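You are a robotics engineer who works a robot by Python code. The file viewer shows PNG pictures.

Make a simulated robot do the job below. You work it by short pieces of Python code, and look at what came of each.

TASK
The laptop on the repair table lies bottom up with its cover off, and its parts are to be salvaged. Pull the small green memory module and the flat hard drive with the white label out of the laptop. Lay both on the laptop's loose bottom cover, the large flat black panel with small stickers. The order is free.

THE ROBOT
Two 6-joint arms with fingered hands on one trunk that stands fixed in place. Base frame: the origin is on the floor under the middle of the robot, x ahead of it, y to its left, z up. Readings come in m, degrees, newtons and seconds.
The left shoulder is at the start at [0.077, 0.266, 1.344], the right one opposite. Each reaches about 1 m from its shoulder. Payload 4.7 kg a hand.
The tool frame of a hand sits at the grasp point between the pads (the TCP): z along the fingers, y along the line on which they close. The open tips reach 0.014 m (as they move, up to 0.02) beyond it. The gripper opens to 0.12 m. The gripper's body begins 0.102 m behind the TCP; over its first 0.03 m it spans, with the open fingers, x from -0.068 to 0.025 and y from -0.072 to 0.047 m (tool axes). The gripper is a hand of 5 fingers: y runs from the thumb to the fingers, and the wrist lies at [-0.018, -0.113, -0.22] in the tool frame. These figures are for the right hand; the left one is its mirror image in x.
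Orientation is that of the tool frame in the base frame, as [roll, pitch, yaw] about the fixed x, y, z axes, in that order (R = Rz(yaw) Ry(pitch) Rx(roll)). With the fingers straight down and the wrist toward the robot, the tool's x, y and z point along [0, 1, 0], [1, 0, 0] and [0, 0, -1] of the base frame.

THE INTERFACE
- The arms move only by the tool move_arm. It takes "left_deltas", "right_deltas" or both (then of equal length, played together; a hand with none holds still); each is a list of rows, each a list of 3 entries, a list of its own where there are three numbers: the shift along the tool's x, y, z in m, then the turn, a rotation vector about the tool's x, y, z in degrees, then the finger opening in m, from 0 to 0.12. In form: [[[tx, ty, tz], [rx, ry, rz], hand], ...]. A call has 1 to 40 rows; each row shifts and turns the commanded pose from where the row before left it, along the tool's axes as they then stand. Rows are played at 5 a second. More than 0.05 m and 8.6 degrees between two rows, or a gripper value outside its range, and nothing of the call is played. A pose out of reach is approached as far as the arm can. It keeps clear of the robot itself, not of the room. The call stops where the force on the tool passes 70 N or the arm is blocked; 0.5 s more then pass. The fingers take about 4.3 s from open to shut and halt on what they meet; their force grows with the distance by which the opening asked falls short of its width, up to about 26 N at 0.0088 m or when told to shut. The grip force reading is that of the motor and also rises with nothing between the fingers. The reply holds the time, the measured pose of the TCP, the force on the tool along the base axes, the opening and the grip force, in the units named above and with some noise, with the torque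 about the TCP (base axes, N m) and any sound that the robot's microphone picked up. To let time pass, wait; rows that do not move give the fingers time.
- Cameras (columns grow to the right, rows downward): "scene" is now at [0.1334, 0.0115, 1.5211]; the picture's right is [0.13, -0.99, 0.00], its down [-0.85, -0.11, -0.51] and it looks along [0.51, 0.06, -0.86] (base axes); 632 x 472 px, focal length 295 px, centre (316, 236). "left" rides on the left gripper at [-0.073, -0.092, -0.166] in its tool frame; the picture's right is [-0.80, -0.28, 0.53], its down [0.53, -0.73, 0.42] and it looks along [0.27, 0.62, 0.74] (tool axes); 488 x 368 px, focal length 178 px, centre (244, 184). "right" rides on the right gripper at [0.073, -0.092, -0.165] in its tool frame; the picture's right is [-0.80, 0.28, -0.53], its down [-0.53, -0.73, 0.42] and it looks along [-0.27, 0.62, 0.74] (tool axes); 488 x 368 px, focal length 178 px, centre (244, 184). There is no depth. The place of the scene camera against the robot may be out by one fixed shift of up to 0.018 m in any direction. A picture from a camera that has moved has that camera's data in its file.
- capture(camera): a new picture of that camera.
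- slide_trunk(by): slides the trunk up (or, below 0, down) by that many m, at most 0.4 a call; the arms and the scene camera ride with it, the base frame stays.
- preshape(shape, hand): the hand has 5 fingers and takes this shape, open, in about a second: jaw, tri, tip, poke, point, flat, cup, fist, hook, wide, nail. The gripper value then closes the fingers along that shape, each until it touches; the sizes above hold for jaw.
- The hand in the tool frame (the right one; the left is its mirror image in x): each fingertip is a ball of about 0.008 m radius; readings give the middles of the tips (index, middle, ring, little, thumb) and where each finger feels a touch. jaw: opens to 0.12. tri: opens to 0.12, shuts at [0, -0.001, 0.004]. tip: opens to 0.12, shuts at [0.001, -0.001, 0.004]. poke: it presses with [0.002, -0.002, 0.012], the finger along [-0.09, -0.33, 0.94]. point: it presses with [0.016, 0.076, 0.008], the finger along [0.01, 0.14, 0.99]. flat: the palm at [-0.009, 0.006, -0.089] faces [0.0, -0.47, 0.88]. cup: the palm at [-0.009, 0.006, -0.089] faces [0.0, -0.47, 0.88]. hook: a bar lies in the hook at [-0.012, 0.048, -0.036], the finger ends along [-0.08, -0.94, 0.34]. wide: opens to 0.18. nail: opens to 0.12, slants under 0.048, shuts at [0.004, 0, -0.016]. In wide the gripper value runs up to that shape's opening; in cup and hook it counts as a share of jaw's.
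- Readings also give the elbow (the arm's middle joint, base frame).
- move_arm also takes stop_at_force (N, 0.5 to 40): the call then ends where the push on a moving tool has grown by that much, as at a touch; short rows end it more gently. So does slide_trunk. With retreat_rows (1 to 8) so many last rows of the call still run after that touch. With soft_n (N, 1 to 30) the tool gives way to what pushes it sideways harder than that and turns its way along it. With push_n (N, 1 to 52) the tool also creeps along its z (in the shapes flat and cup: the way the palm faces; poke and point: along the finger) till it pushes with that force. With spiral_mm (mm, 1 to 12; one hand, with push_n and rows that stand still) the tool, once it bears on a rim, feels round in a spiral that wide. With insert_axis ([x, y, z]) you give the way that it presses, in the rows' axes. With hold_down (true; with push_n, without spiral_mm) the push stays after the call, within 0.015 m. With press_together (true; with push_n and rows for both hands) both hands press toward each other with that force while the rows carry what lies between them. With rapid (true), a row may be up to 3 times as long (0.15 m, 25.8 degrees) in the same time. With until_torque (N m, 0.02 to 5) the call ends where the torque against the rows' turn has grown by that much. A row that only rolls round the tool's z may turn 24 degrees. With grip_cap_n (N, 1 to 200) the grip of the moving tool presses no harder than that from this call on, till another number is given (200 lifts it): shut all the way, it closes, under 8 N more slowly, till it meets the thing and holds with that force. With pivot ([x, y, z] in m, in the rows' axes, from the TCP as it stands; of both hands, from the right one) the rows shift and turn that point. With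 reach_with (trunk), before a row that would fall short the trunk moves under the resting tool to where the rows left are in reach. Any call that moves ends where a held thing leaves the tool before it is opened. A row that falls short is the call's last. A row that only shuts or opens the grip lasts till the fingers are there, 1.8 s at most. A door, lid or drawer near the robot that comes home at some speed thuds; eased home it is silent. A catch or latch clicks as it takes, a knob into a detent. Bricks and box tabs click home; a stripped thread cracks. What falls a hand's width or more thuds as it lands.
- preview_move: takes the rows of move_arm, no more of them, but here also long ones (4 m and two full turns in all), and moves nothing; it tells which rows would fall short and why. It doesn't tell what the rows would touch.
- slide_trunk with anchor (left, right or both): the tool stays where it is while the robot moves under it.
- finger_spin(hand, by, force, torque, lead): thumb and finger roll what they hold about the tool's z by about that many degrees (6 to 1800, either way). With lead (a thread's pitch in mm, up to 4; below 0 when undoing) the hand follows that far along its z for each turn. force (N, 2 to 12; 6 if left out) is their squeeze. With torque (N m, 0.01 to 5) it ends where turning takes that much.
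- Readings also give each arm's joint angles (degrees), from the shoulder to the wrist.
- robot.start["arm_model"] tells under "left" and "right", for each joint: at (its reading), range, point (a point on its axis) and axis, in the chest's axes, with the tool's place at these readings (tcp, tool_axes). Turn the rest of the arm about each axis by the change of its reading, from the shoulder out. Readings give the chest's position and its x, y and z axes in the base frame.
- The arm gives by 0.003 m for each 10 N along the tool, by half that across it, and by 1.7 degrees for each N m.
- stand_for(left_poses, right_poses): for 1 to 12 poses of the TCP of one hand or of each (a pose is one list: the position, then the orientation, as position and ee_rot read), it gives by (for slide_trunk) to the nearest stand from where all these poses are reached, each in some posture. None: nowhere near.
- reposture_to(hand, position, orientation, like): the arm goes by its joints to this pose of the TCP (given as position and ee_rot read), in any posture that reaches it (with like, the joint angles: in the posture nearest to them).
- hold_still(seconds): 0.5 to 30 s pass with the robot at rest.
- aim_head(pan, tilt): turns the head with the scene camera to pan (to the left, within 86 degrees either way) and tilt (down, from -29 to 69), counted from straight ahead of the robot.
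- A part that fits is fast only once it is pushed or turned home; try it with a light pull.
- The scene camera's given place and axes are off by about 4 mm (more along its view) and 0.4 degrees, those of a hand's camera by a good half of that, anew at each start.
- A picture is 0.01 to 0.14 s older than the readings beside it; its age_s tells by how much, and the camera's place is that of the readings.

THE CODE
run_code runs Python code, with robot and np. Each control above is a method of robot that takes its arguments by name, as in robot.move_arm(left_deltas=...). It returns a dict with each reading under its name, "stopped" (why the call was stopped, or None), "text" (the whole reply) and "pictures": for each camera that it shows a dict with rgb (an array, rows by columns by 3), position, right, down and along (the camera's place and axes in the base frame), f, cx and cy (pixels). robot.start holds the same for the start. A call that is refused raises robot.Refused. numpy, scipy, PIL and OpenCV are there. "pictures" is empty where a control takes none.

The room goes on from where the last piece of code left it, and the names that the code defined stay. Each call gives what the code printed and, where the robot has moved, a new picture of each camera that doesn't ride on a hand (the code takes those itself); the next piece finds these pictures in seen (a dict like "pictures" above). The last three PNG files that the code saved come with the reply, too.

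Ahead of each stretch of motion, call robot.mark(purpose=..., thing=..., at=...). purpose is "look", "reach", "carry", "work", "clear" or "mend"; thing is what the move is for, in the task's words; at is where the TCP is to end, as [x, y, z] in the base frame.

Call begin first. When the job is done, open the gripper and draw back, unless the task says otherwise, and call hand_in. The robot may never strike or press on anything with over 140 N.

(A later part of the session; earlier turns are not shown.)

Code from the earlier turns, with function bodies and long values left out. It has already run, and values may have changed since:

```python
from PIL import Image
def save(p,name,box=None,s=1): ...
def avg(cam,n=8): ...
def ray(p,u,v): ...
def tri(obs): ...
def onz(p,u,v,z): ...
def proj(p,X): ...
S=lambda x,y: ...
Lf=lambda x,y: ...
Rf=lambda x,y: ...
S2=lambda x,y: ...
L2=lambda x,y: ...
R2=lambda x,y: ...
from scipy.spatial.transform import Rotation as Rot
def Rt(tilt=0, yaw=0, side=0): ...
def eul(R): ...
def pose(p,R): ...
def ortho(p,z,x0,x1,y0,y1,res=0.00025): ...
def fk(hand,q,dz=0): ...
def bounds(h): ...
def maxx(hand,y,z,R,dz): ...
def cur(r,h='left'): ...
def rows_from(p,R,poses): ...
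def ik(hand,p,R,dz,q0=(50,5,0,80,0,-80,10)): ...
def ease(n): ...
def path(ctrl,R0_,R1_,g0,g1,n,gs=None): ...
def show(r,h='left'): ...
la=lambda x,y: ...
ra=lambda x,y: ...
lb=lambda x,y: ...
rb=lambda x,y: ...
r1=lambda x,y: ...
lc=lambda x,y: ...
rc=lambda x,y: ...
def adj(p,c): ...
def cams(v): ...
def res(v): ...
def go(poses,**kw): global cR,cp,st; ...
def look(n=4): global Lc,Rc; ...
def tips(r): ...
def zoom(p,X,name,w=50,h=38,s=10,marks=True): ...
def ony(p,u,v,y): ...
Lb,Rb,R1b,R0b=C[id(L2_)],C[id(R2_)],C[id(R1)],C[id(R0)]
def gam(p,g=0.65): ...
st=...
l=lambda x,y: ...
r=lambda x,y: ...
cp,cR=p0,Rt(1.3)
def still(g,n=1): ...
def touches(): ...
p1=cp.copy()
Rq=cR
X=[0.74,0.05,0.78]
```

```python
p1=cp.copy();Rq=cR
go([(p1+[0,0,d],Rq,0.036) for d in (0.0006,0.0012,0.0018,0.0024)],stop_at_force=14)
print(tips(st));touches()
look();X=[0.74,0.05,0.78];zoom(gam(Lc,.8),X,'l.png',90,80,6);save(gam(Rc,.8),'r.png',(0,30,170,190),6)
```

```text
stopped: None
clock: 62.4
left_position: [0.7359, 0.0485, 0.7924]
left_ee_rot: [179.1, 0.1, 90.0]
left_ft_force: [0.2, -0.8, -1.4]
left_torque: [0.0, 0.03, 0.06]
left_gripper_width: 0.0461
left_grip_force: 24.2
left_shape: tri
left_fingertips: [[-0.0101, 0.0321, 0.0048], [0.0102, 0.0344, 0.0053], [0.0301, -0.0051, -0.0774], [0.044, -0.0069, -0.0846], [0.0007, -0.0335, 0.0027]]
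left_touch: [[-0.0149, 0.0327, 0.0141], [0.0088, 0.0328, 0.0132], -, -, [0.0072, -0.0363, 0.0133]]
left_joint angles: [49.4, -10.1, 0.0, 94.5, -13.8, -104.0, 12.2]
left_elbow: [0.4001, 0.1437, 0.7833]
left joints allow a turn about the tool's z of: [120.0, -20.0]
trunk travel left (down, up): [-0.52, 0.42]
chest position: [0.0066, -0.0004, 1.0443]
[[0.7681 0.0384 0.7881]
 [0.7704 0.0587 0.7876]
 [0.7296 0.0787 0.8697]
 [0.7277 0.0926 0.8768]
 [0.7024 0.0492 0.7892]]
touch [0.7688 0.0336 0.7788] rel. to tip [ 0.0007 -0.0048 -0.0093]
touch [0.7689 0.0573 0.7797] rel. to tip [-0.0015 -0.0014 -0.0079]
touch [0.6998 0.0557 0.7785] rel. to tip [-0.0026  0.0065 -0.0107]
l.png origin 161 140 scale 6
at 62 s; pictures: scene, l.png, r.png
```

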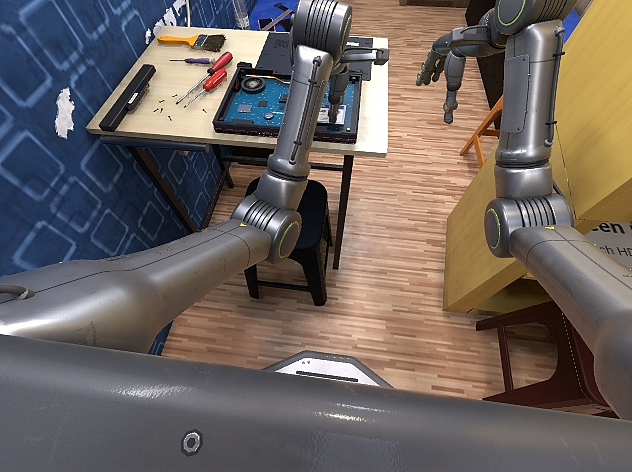

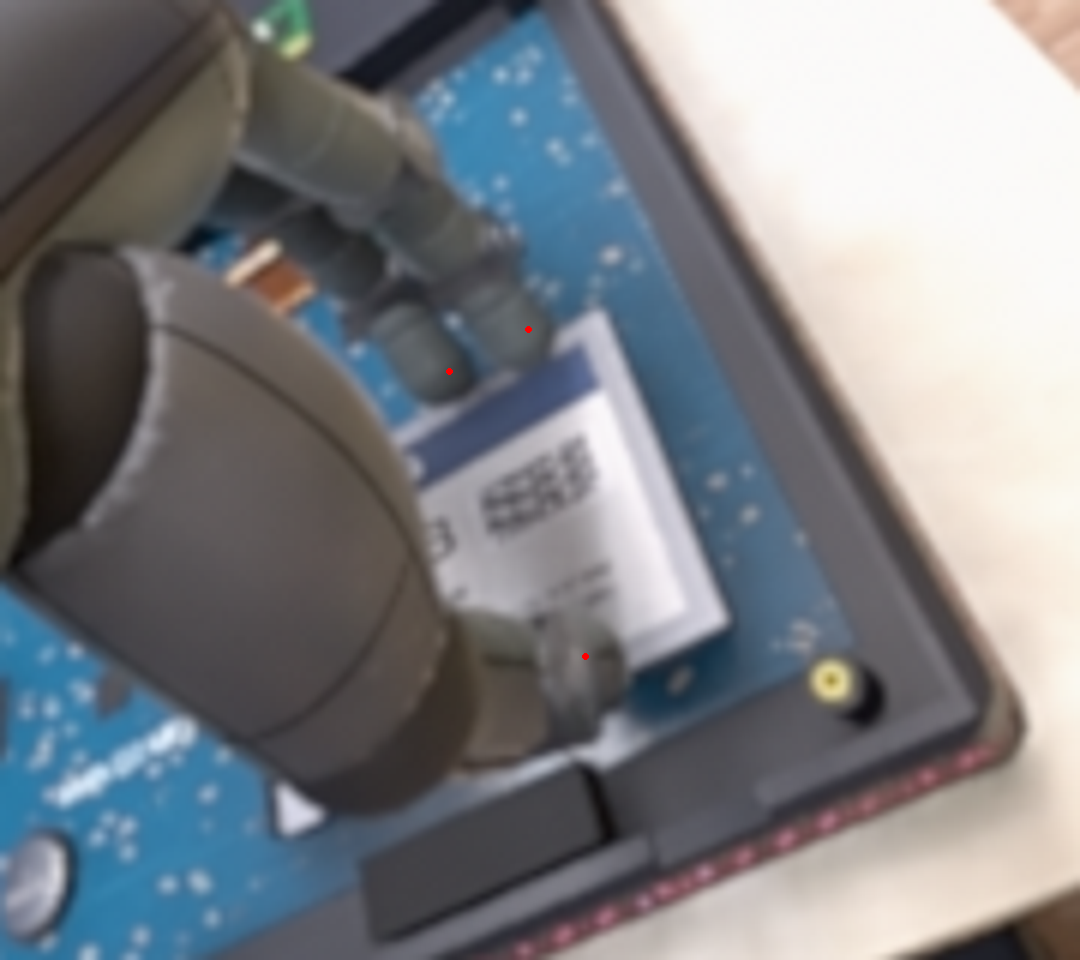

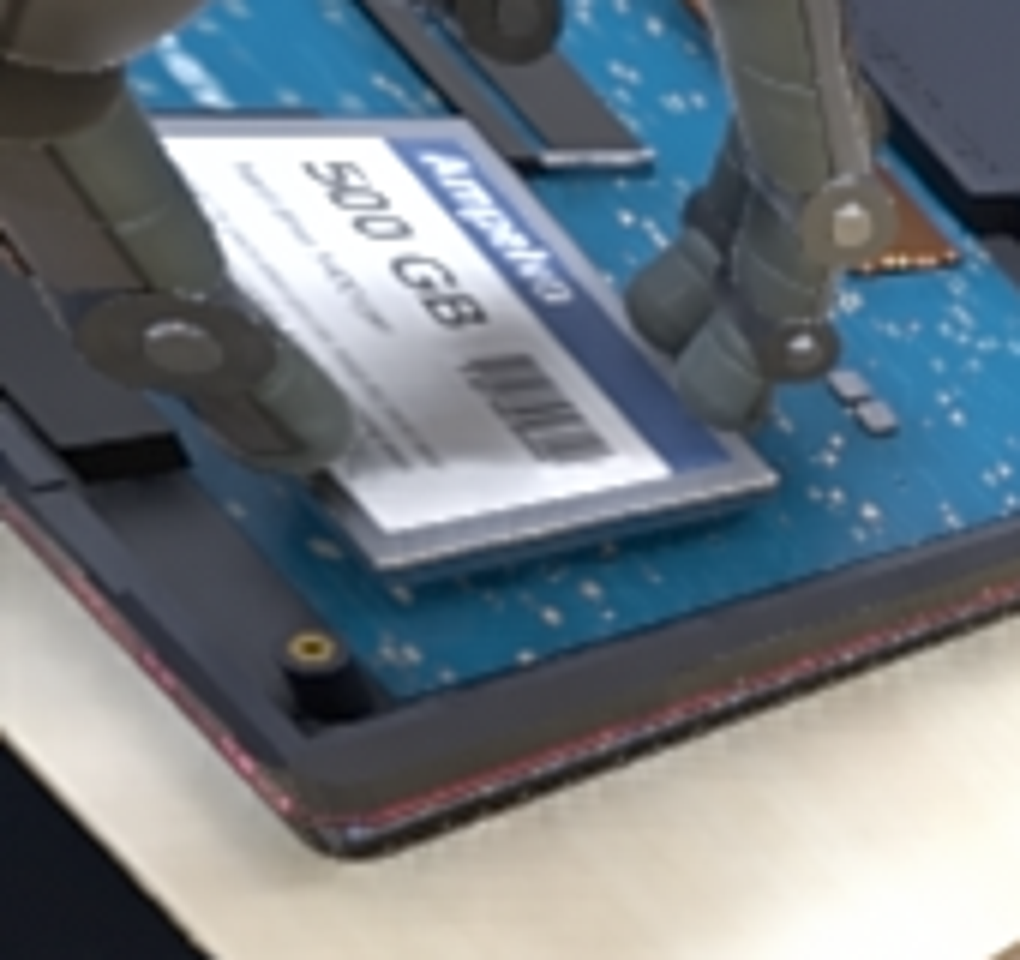

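```python
T=np.array([0.969,0.194,0.776])
robot.mark(purpose='carry',thing='flat hard drive with the white label',at=[float(v) for v in T])
cp,cR=cur(st)
ps=path([cp,cp+[0,0,0.05],[0.83,0.13,0.825],[T[0],T[1],0.83],[T[0],T[1],0.835],[T[0],T[1],0.788]],cR,Rt(4.3),0.036,0.036,24)
print(np.array([q[0] for q in ps]))
pv=robot.preview_move(left_deltas=rows_from(cp,cR,ps+[(T-[0,0,0.006],Rt(4.3),0.036)]))['text'];print(pv)
ok=all(q[0][2]>0.812 for q in ps if 0.78<q[0][0]<0.945)
if 'every row' in pv and ok:
    go(ps);touches()
    look();X=cur(st)[0];zoom(gam(Lc),X,'l.png',90,80,6);zoom(gam(Rc),X,'r.png',60,45,9)
```

```text
[[0.7359 0.0485 0.7936]
 [0.7363 0.0488 0.7971]
 [0.7376 0.0499 0.802 ]
 [0.7408 0.0526 0.8076]
 [0.7469 0.0574 0.8131]
 [0.7566 0.0648 0.8181]
 [0.7704 0.0748 0.8221]
 [0.7881 0.0873 0.8251]
 [0.8092 0.1015 0.8271]
 [0.8328 0.1168 0.8283]
 [0.8575 0.1322 0.8287]
 [0.8819 0.1467 0.8287]
 [0.9044 0.1597 0.8281]
 [0.9239 0.1706 0.8269]
 [0.9397 0.1791 0.825 ]
 [0.9515 0.1853 0.8223]
 [0.9596 0.1894 0.8186]
 [0.9646 0.1919 0.8139]
 [0.9673 0.1932 0.8085]
 [0.9685 0.1938 0.8028]
 [0.9689 0.194  0.7972]
 [0.969  0.194  0.7924]
 [0.969  0.194  0.7892]
 [0.969  0.194  0.788 ]]
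every row is in reach
left fingertips at the last pose, as now bent (base frame): [[1.001, 0.184, 0.769], [1.004, 0.204, 0.77], [0.958, 0.224, 0.849], [0.955, 0.238, 0.855], [0.935, 0.195, 0.766]]
stopped: None
clock: 67.8
left_position: [0.9719, 0.1938, 0.789]
left_ee_rot: [175.9, -0.2, 89.6]
left_ft_force: [-0.2, 0.9, -0.9]
left_torque: [-0.07, 0.04, -0.03]
left_gripper_width: 0.0459
left_grip_force: 24.0
left_shape: tri
left_fingertips: [[-0.0101, 0.0321, 0.0048], [0.0102, 0.0344, 0.0053], [0.0301, -0.0051, -0.0774], [0.044, -0.0069, -0.0846], [0.0018, -0.0341, 0.0029]]
left_touch: [[-0.0153, 0.0314, 0.0138], [0.0112, 0.0331, 0.0129], -, -, [0.0069, -0.0362, 0.0136]]
left_joint angles: [76.0, 12.2, 0.0, 25.8, 10.2, -58.8, 8.7]
left_elbow: [0.5163, 0.2489, 0.9802]
left joints allow a turn about the tool's z of: [10.0, -20.0]
trunk travel left (down, up): [-0.52, 0.42]
chest position: [0.0065, 0.0003, 1.0439]
touch [1.0041 0.1783 0.7774] rel. to tip [-0.0001 -0.0052 -0.009 ]
touch [1.0059 0.2048 0.7785] rel. to tip [-0.0007  0.001  -0.0077]
touch [0.9368 0.201  0.7729] rel. to tip [-0.0013  0.0051 -0.0108]
l.png origin 157 142 scale 6
r.png origin 110 -28 scale 9
at 68 s; pictures: scene, l.png, r.png
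```

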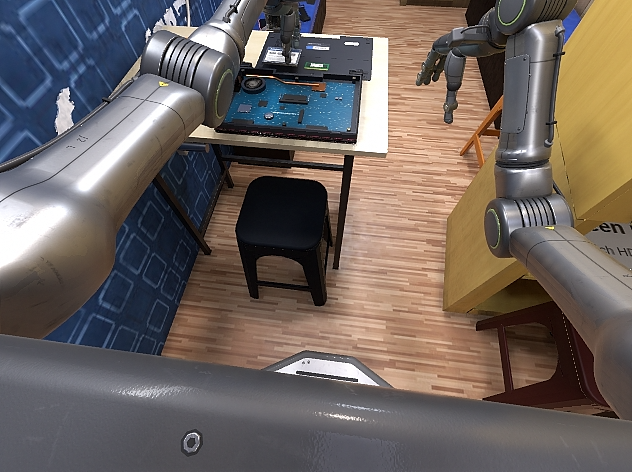

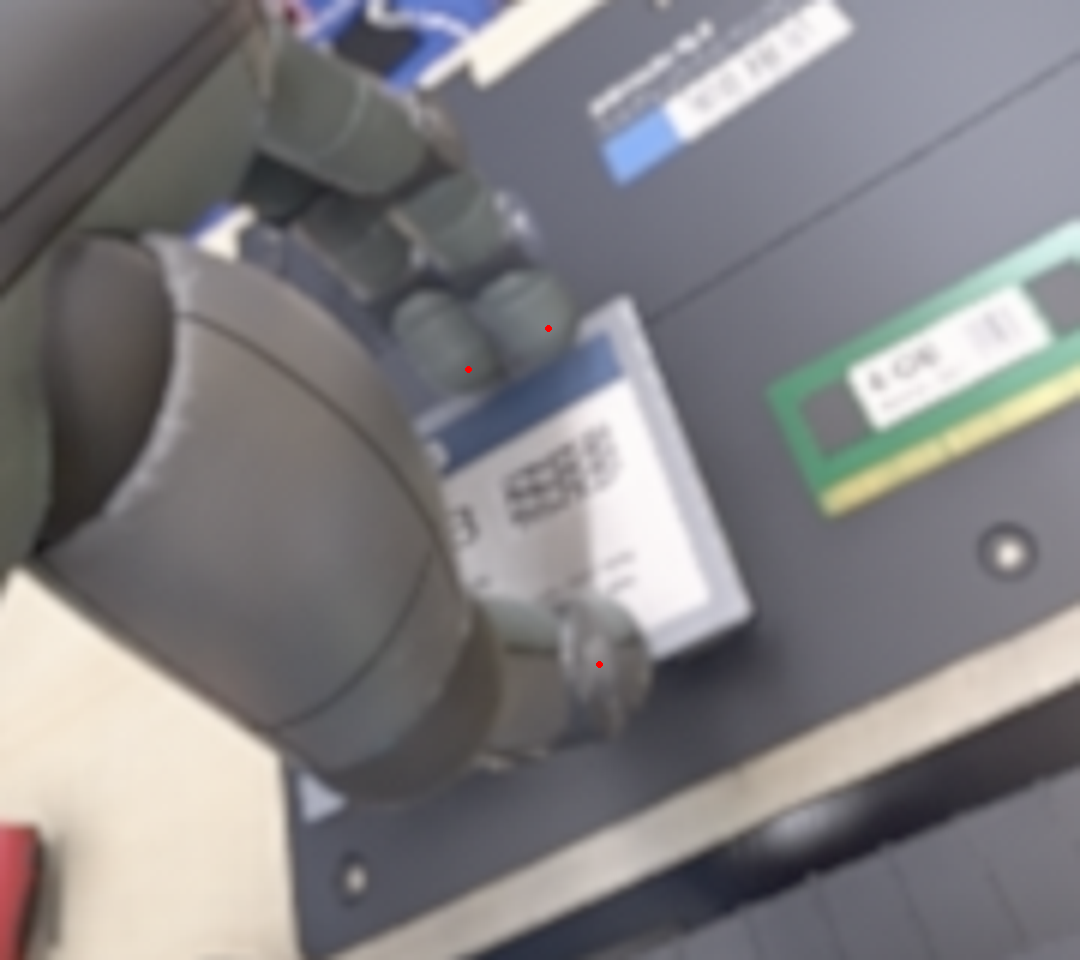

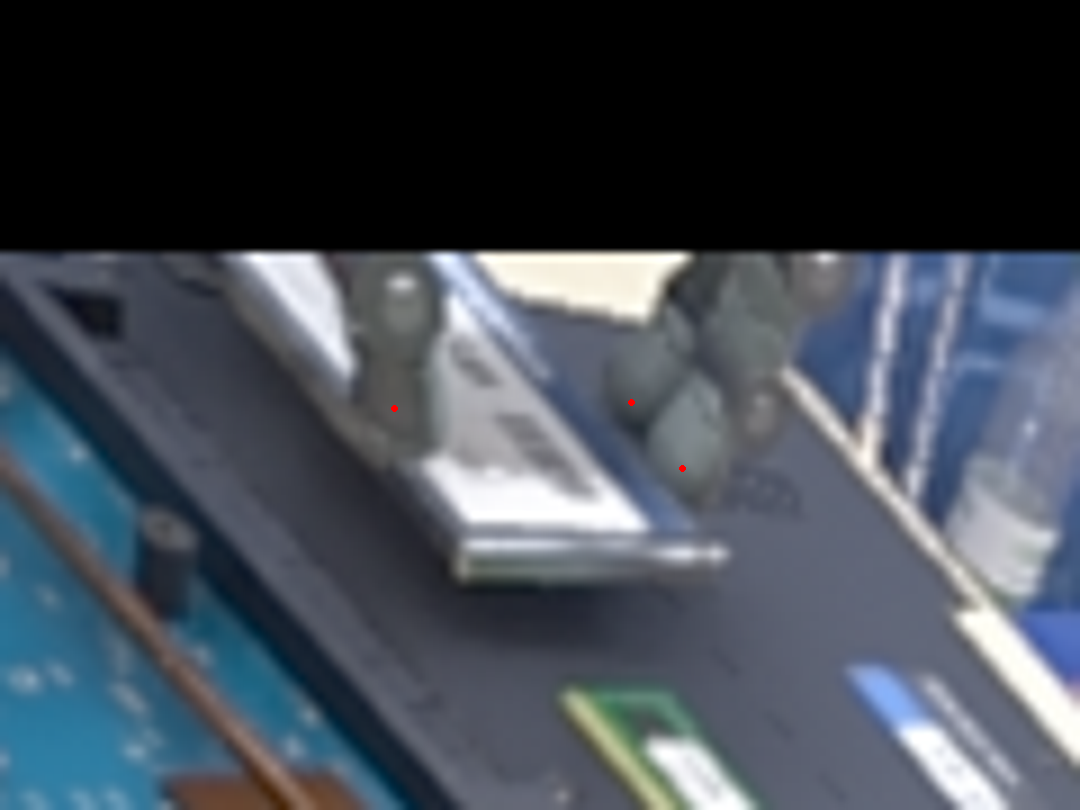

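```python
l=lambda x,y:(Lc,157+x/6,142+y/6)
print('cover edge',onz(*l(400,925),0.752),onz(*l(1000,640),0.752),'left',onz(*l(290,850),0.752),'ram',onz(*l(765,390),0.756),'hdd',onz(*l(755,615),0.774),onz(*l(305,822),0.774))
ps=[([0.968,0.194,0.7855],Rt(4.0),0.036),([0.9668,0.194,0.783],Rt(3.7),0.036)]+[([0.966,0.194,z],Rt(3.5),0.036) for z in (0.7805,0.7785,0.777,0.776,0.775,0.774,0.773,0.772,0.771,0.770,0.769)]
print(robot.preview_move(left_deltas=rows_from(cp,cR,ps))['text'])
go(ps,stop_at_force=3);touches()
look();X=cur(st)[0];zoom(gam(Lc),X,'l.png',90,80,6);save(gam(Rc),'r.png',(110,0,240,90),8)
```

```text
cover edge [0.9238 0.2683 0.752 ] [0.9236 0.139  0.752 ] left [0.9472 0.2946 0.752 ] ram [0.9845 0.1544 0.756 ] hdd [0.9373 0.17   0.774 ] [0.9419 0.2708 0.774 ]
every row is in reach
left fingertips at the last pose, as now bent (base frame): [[0.998, 0.184, 0.768], [1.001, 0.204, 0.768], [0.956, 0.224, 0.848], [0.953, 0.238, 0.854], [0.932, 0.196, 0.766]]
stopped: stopped in row 13 (left hand): the force on the tool changed by as much as was asked; the commanded pose now lies on the row's line, as far along as the tool got
clock: 71.2
left_position: [0.967, 0.1949, 0.7737]
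left_ee_rot: [176.5, -0.1, 89.6]
left_ft_force: [0.4, 0.0, 1.4]
left_torque: [0.01, 0.01, 0.01]
left_gripper_width: 0.046
left_grip_force: 23.9
left_shape: tri
left_fingertips: [[-0.0101, 0.0321, 0.0048], [0.0102, 0.0344, 0.0053], [0.0301, -0.0051, -0.0774], [0.044, -0.0069, -0.0846], [0.0018, -0.0341, 0.0029]]
left_touch: [[-0.015, 0.0325, 0.014], [0.0108, 0.0346, 0.0142], -, -, [0.0078, -0.036, 0.0129]]
left_joint angles: [74.8, 11.9, 0.0, 26.1, 10.0, -58.6, 8.7]
left_elbow: [0.5115, 0.2491, 0.9698]
left joints allow a turn about the tool's z of: [10.0, -20.0]
trunk travel left (down, up): [-0.52, 0.42]
chest position: [0.0064, 0.0002, 1.0438]
stopped in row 13 (left hand): the force on the tool changed by as much as was asked; the commanded pose now lies on the row's line, as far along as the tool got
touch [1.0002 0.1797 0.7617] rel. to tip [ 0.0009 -0.0049 -0.0092]
touch [1.0025 0.2055 0.7617] rel. to tip [ 0.0007  0.0006 -0.0089]
touch [0.9319 0.203  0.7586] rel. to tip [-0.0012  0.006  -0.0101]
l.png origin 157 140 scale 6
at 71 s; pictures: scene, l.png, r.png
```

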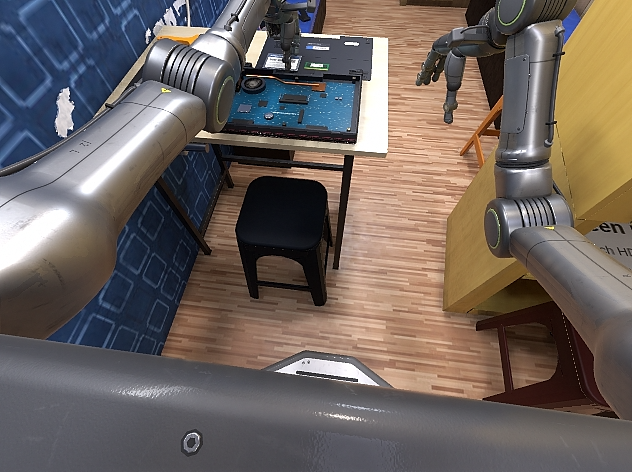

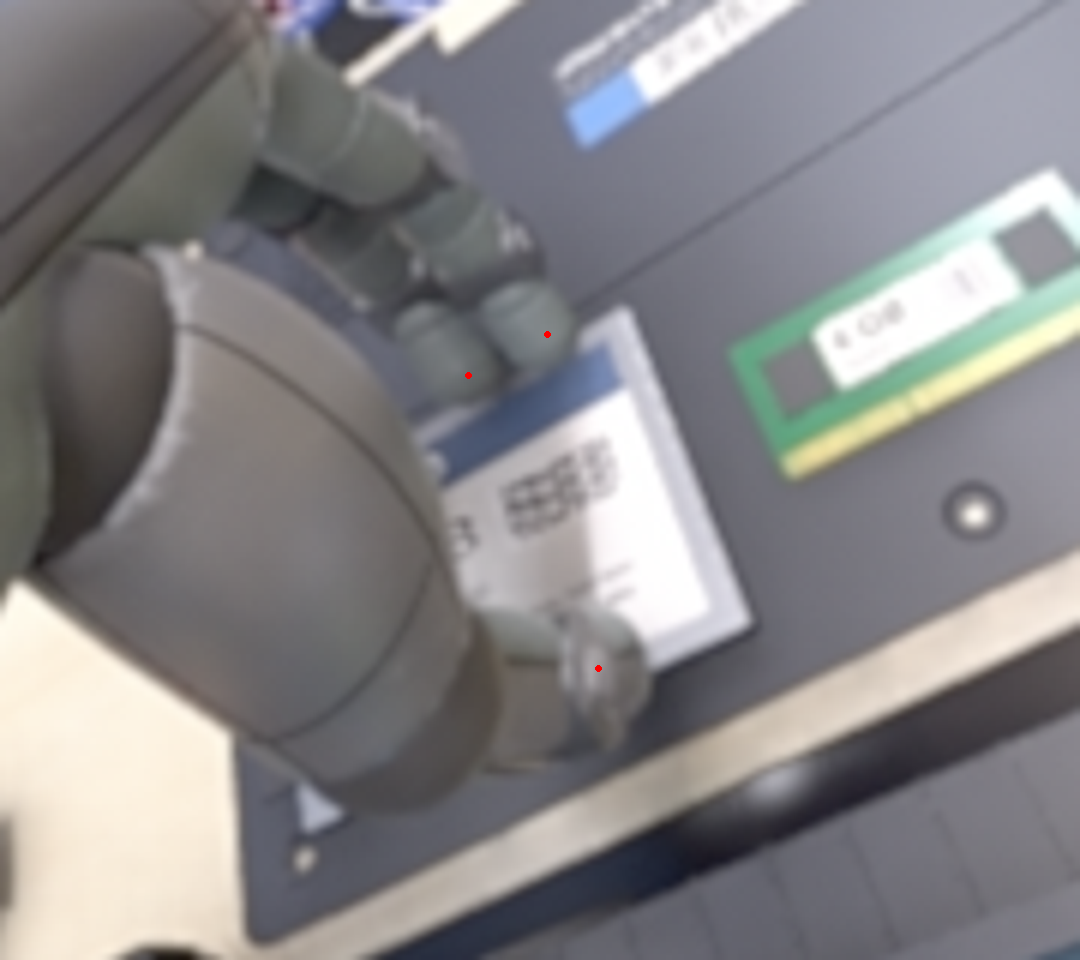

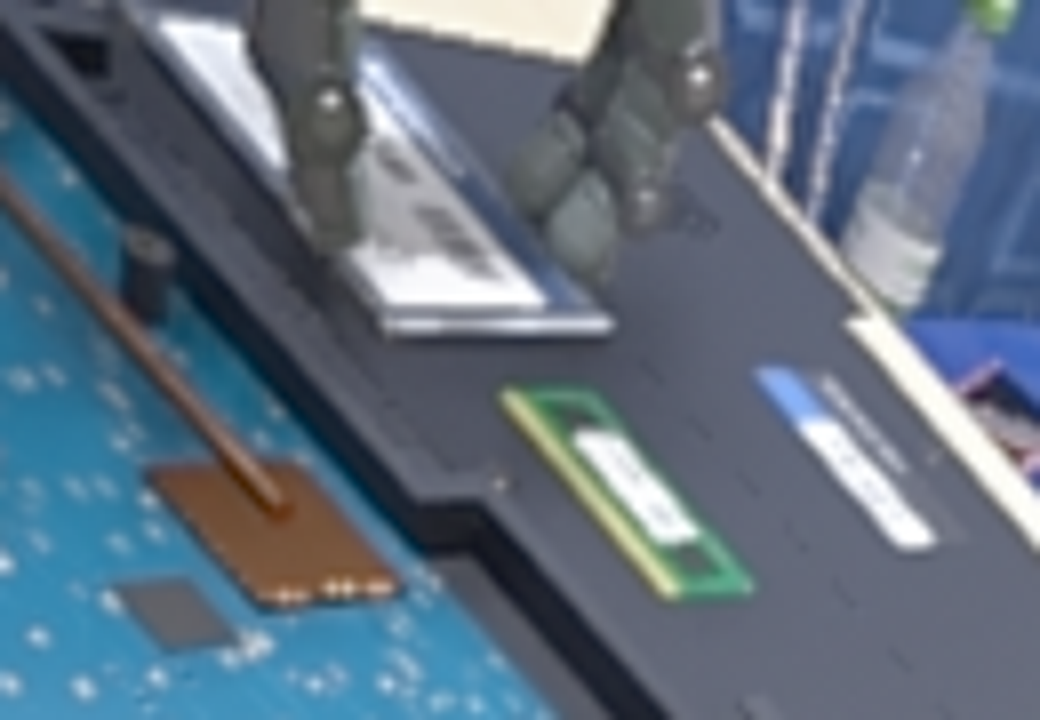

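```python
E=[0.80,0.25,0.90]
robot.mark(purpose='clear',thing='flat hard drive with the white label',at=E)
p0=cp.copy();Rq=cR
ps=[(p0,Rq,0.062)]+path([p0,p0+[0,0,0.06],p0+[0,0.01,0.12],E],Rq,Rt(4),0.062,0.062,13)
pv=robot.preview_move(left_deltas=rows_from(cp,cR,ps))['text'];print(pv)
if 'every row' in pv: go(ps)
look();save(gam(Lc,.8),'l.png',s=2.5);save(gam(Rc,.8),'r.png',(0,0,300,200),4)
Image.fromarray(np.hstack([ortho(R0b,0.752,0.6,1.2,-0.1,0.45,0.001),ortho(Lc,0.752,0.6,1.2,-0.1,0.45,0.001)])).save('o.png')
```

```text
every row is in reach
left fingertips at the last pose, as now bent (base frame): [[0.83, 0.238, 0.897], [0.833, 0.258, 0.897], [0.787, 0.278, 0.977], [0.785, 0.292, 0.983], [0.764, 0.25, 0.894]]
stopped: None
clock: 75.8
left_position: [0.799, 0.2494, 0.8987]
left_ee_rot: [176.2, -0.2, 90.4]
left_ft_force: [1.2, -0.8, 0.9]
left_torque: [0.01, -0.01, 0.03]
left_gripper_width: 0.0627
left_grip_force: 0.1
left_shape: tri
left_fingertips: [[-0.011, 0.0403, 0.0043], [0.0096, 0.0391, 0.0048], [0.0303, -0.0076, -0.0662], [0.0437, -0.0102, -0.0747], [0.0002, -0.0408, 0.0037]]
left_joint angles: [57.4, 19.6, 0.0, 91.0, 15.4, -105.6, 15.2]
left_elbow: [0.4668, 0.3419, 0.8628]
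left joints allow a turn about the tool's z of: [110.0, -40.0]
trunk travel left (down, up): [-0.52, 0.42]
chest position: [0.0067, 0.001, 1.0424]
at 76 s; pictures: scene, l.png, r.png, o.png
```

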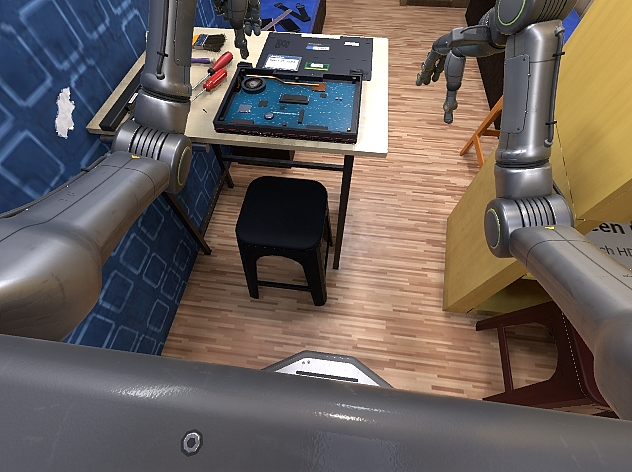

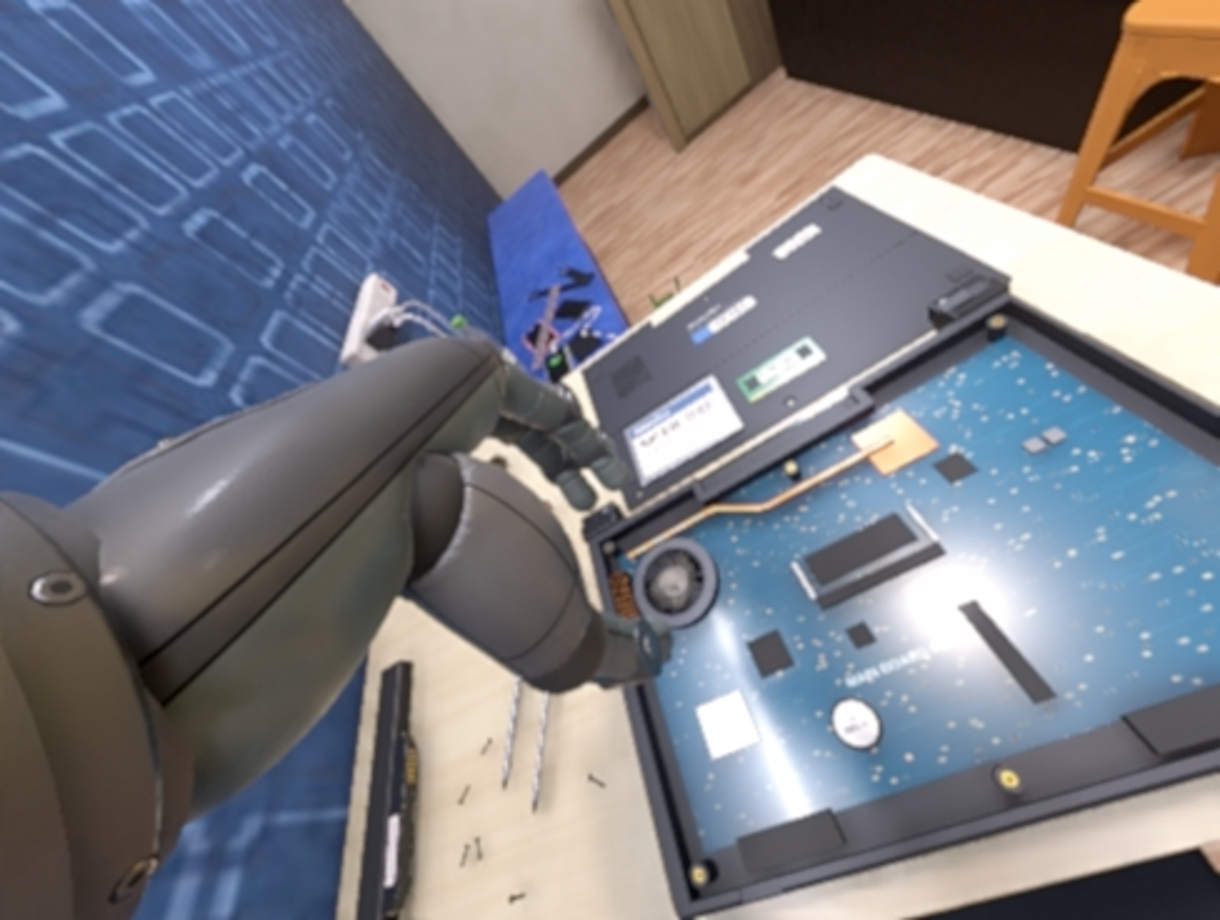

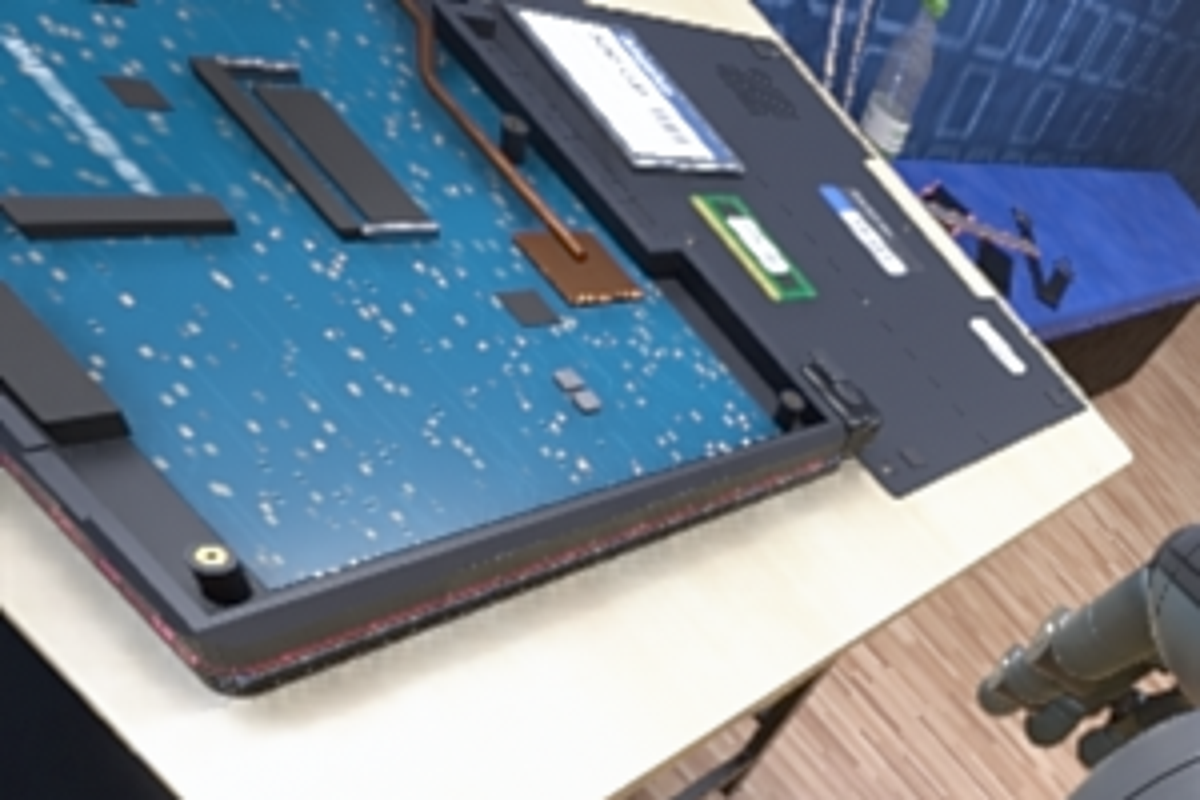

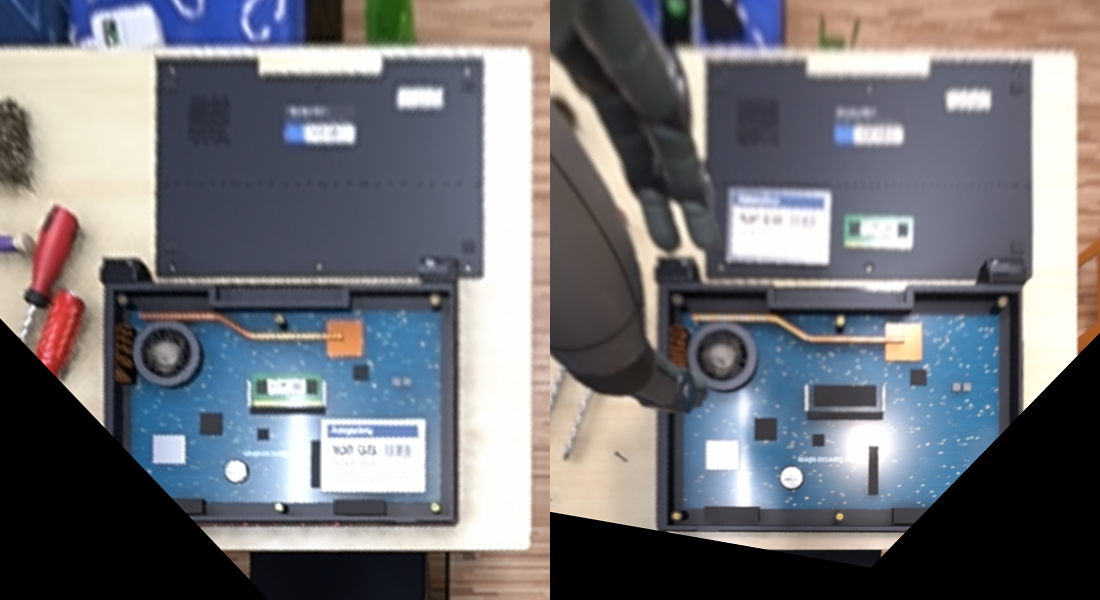

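Request:
hand_in()

```text
Handed in.
```

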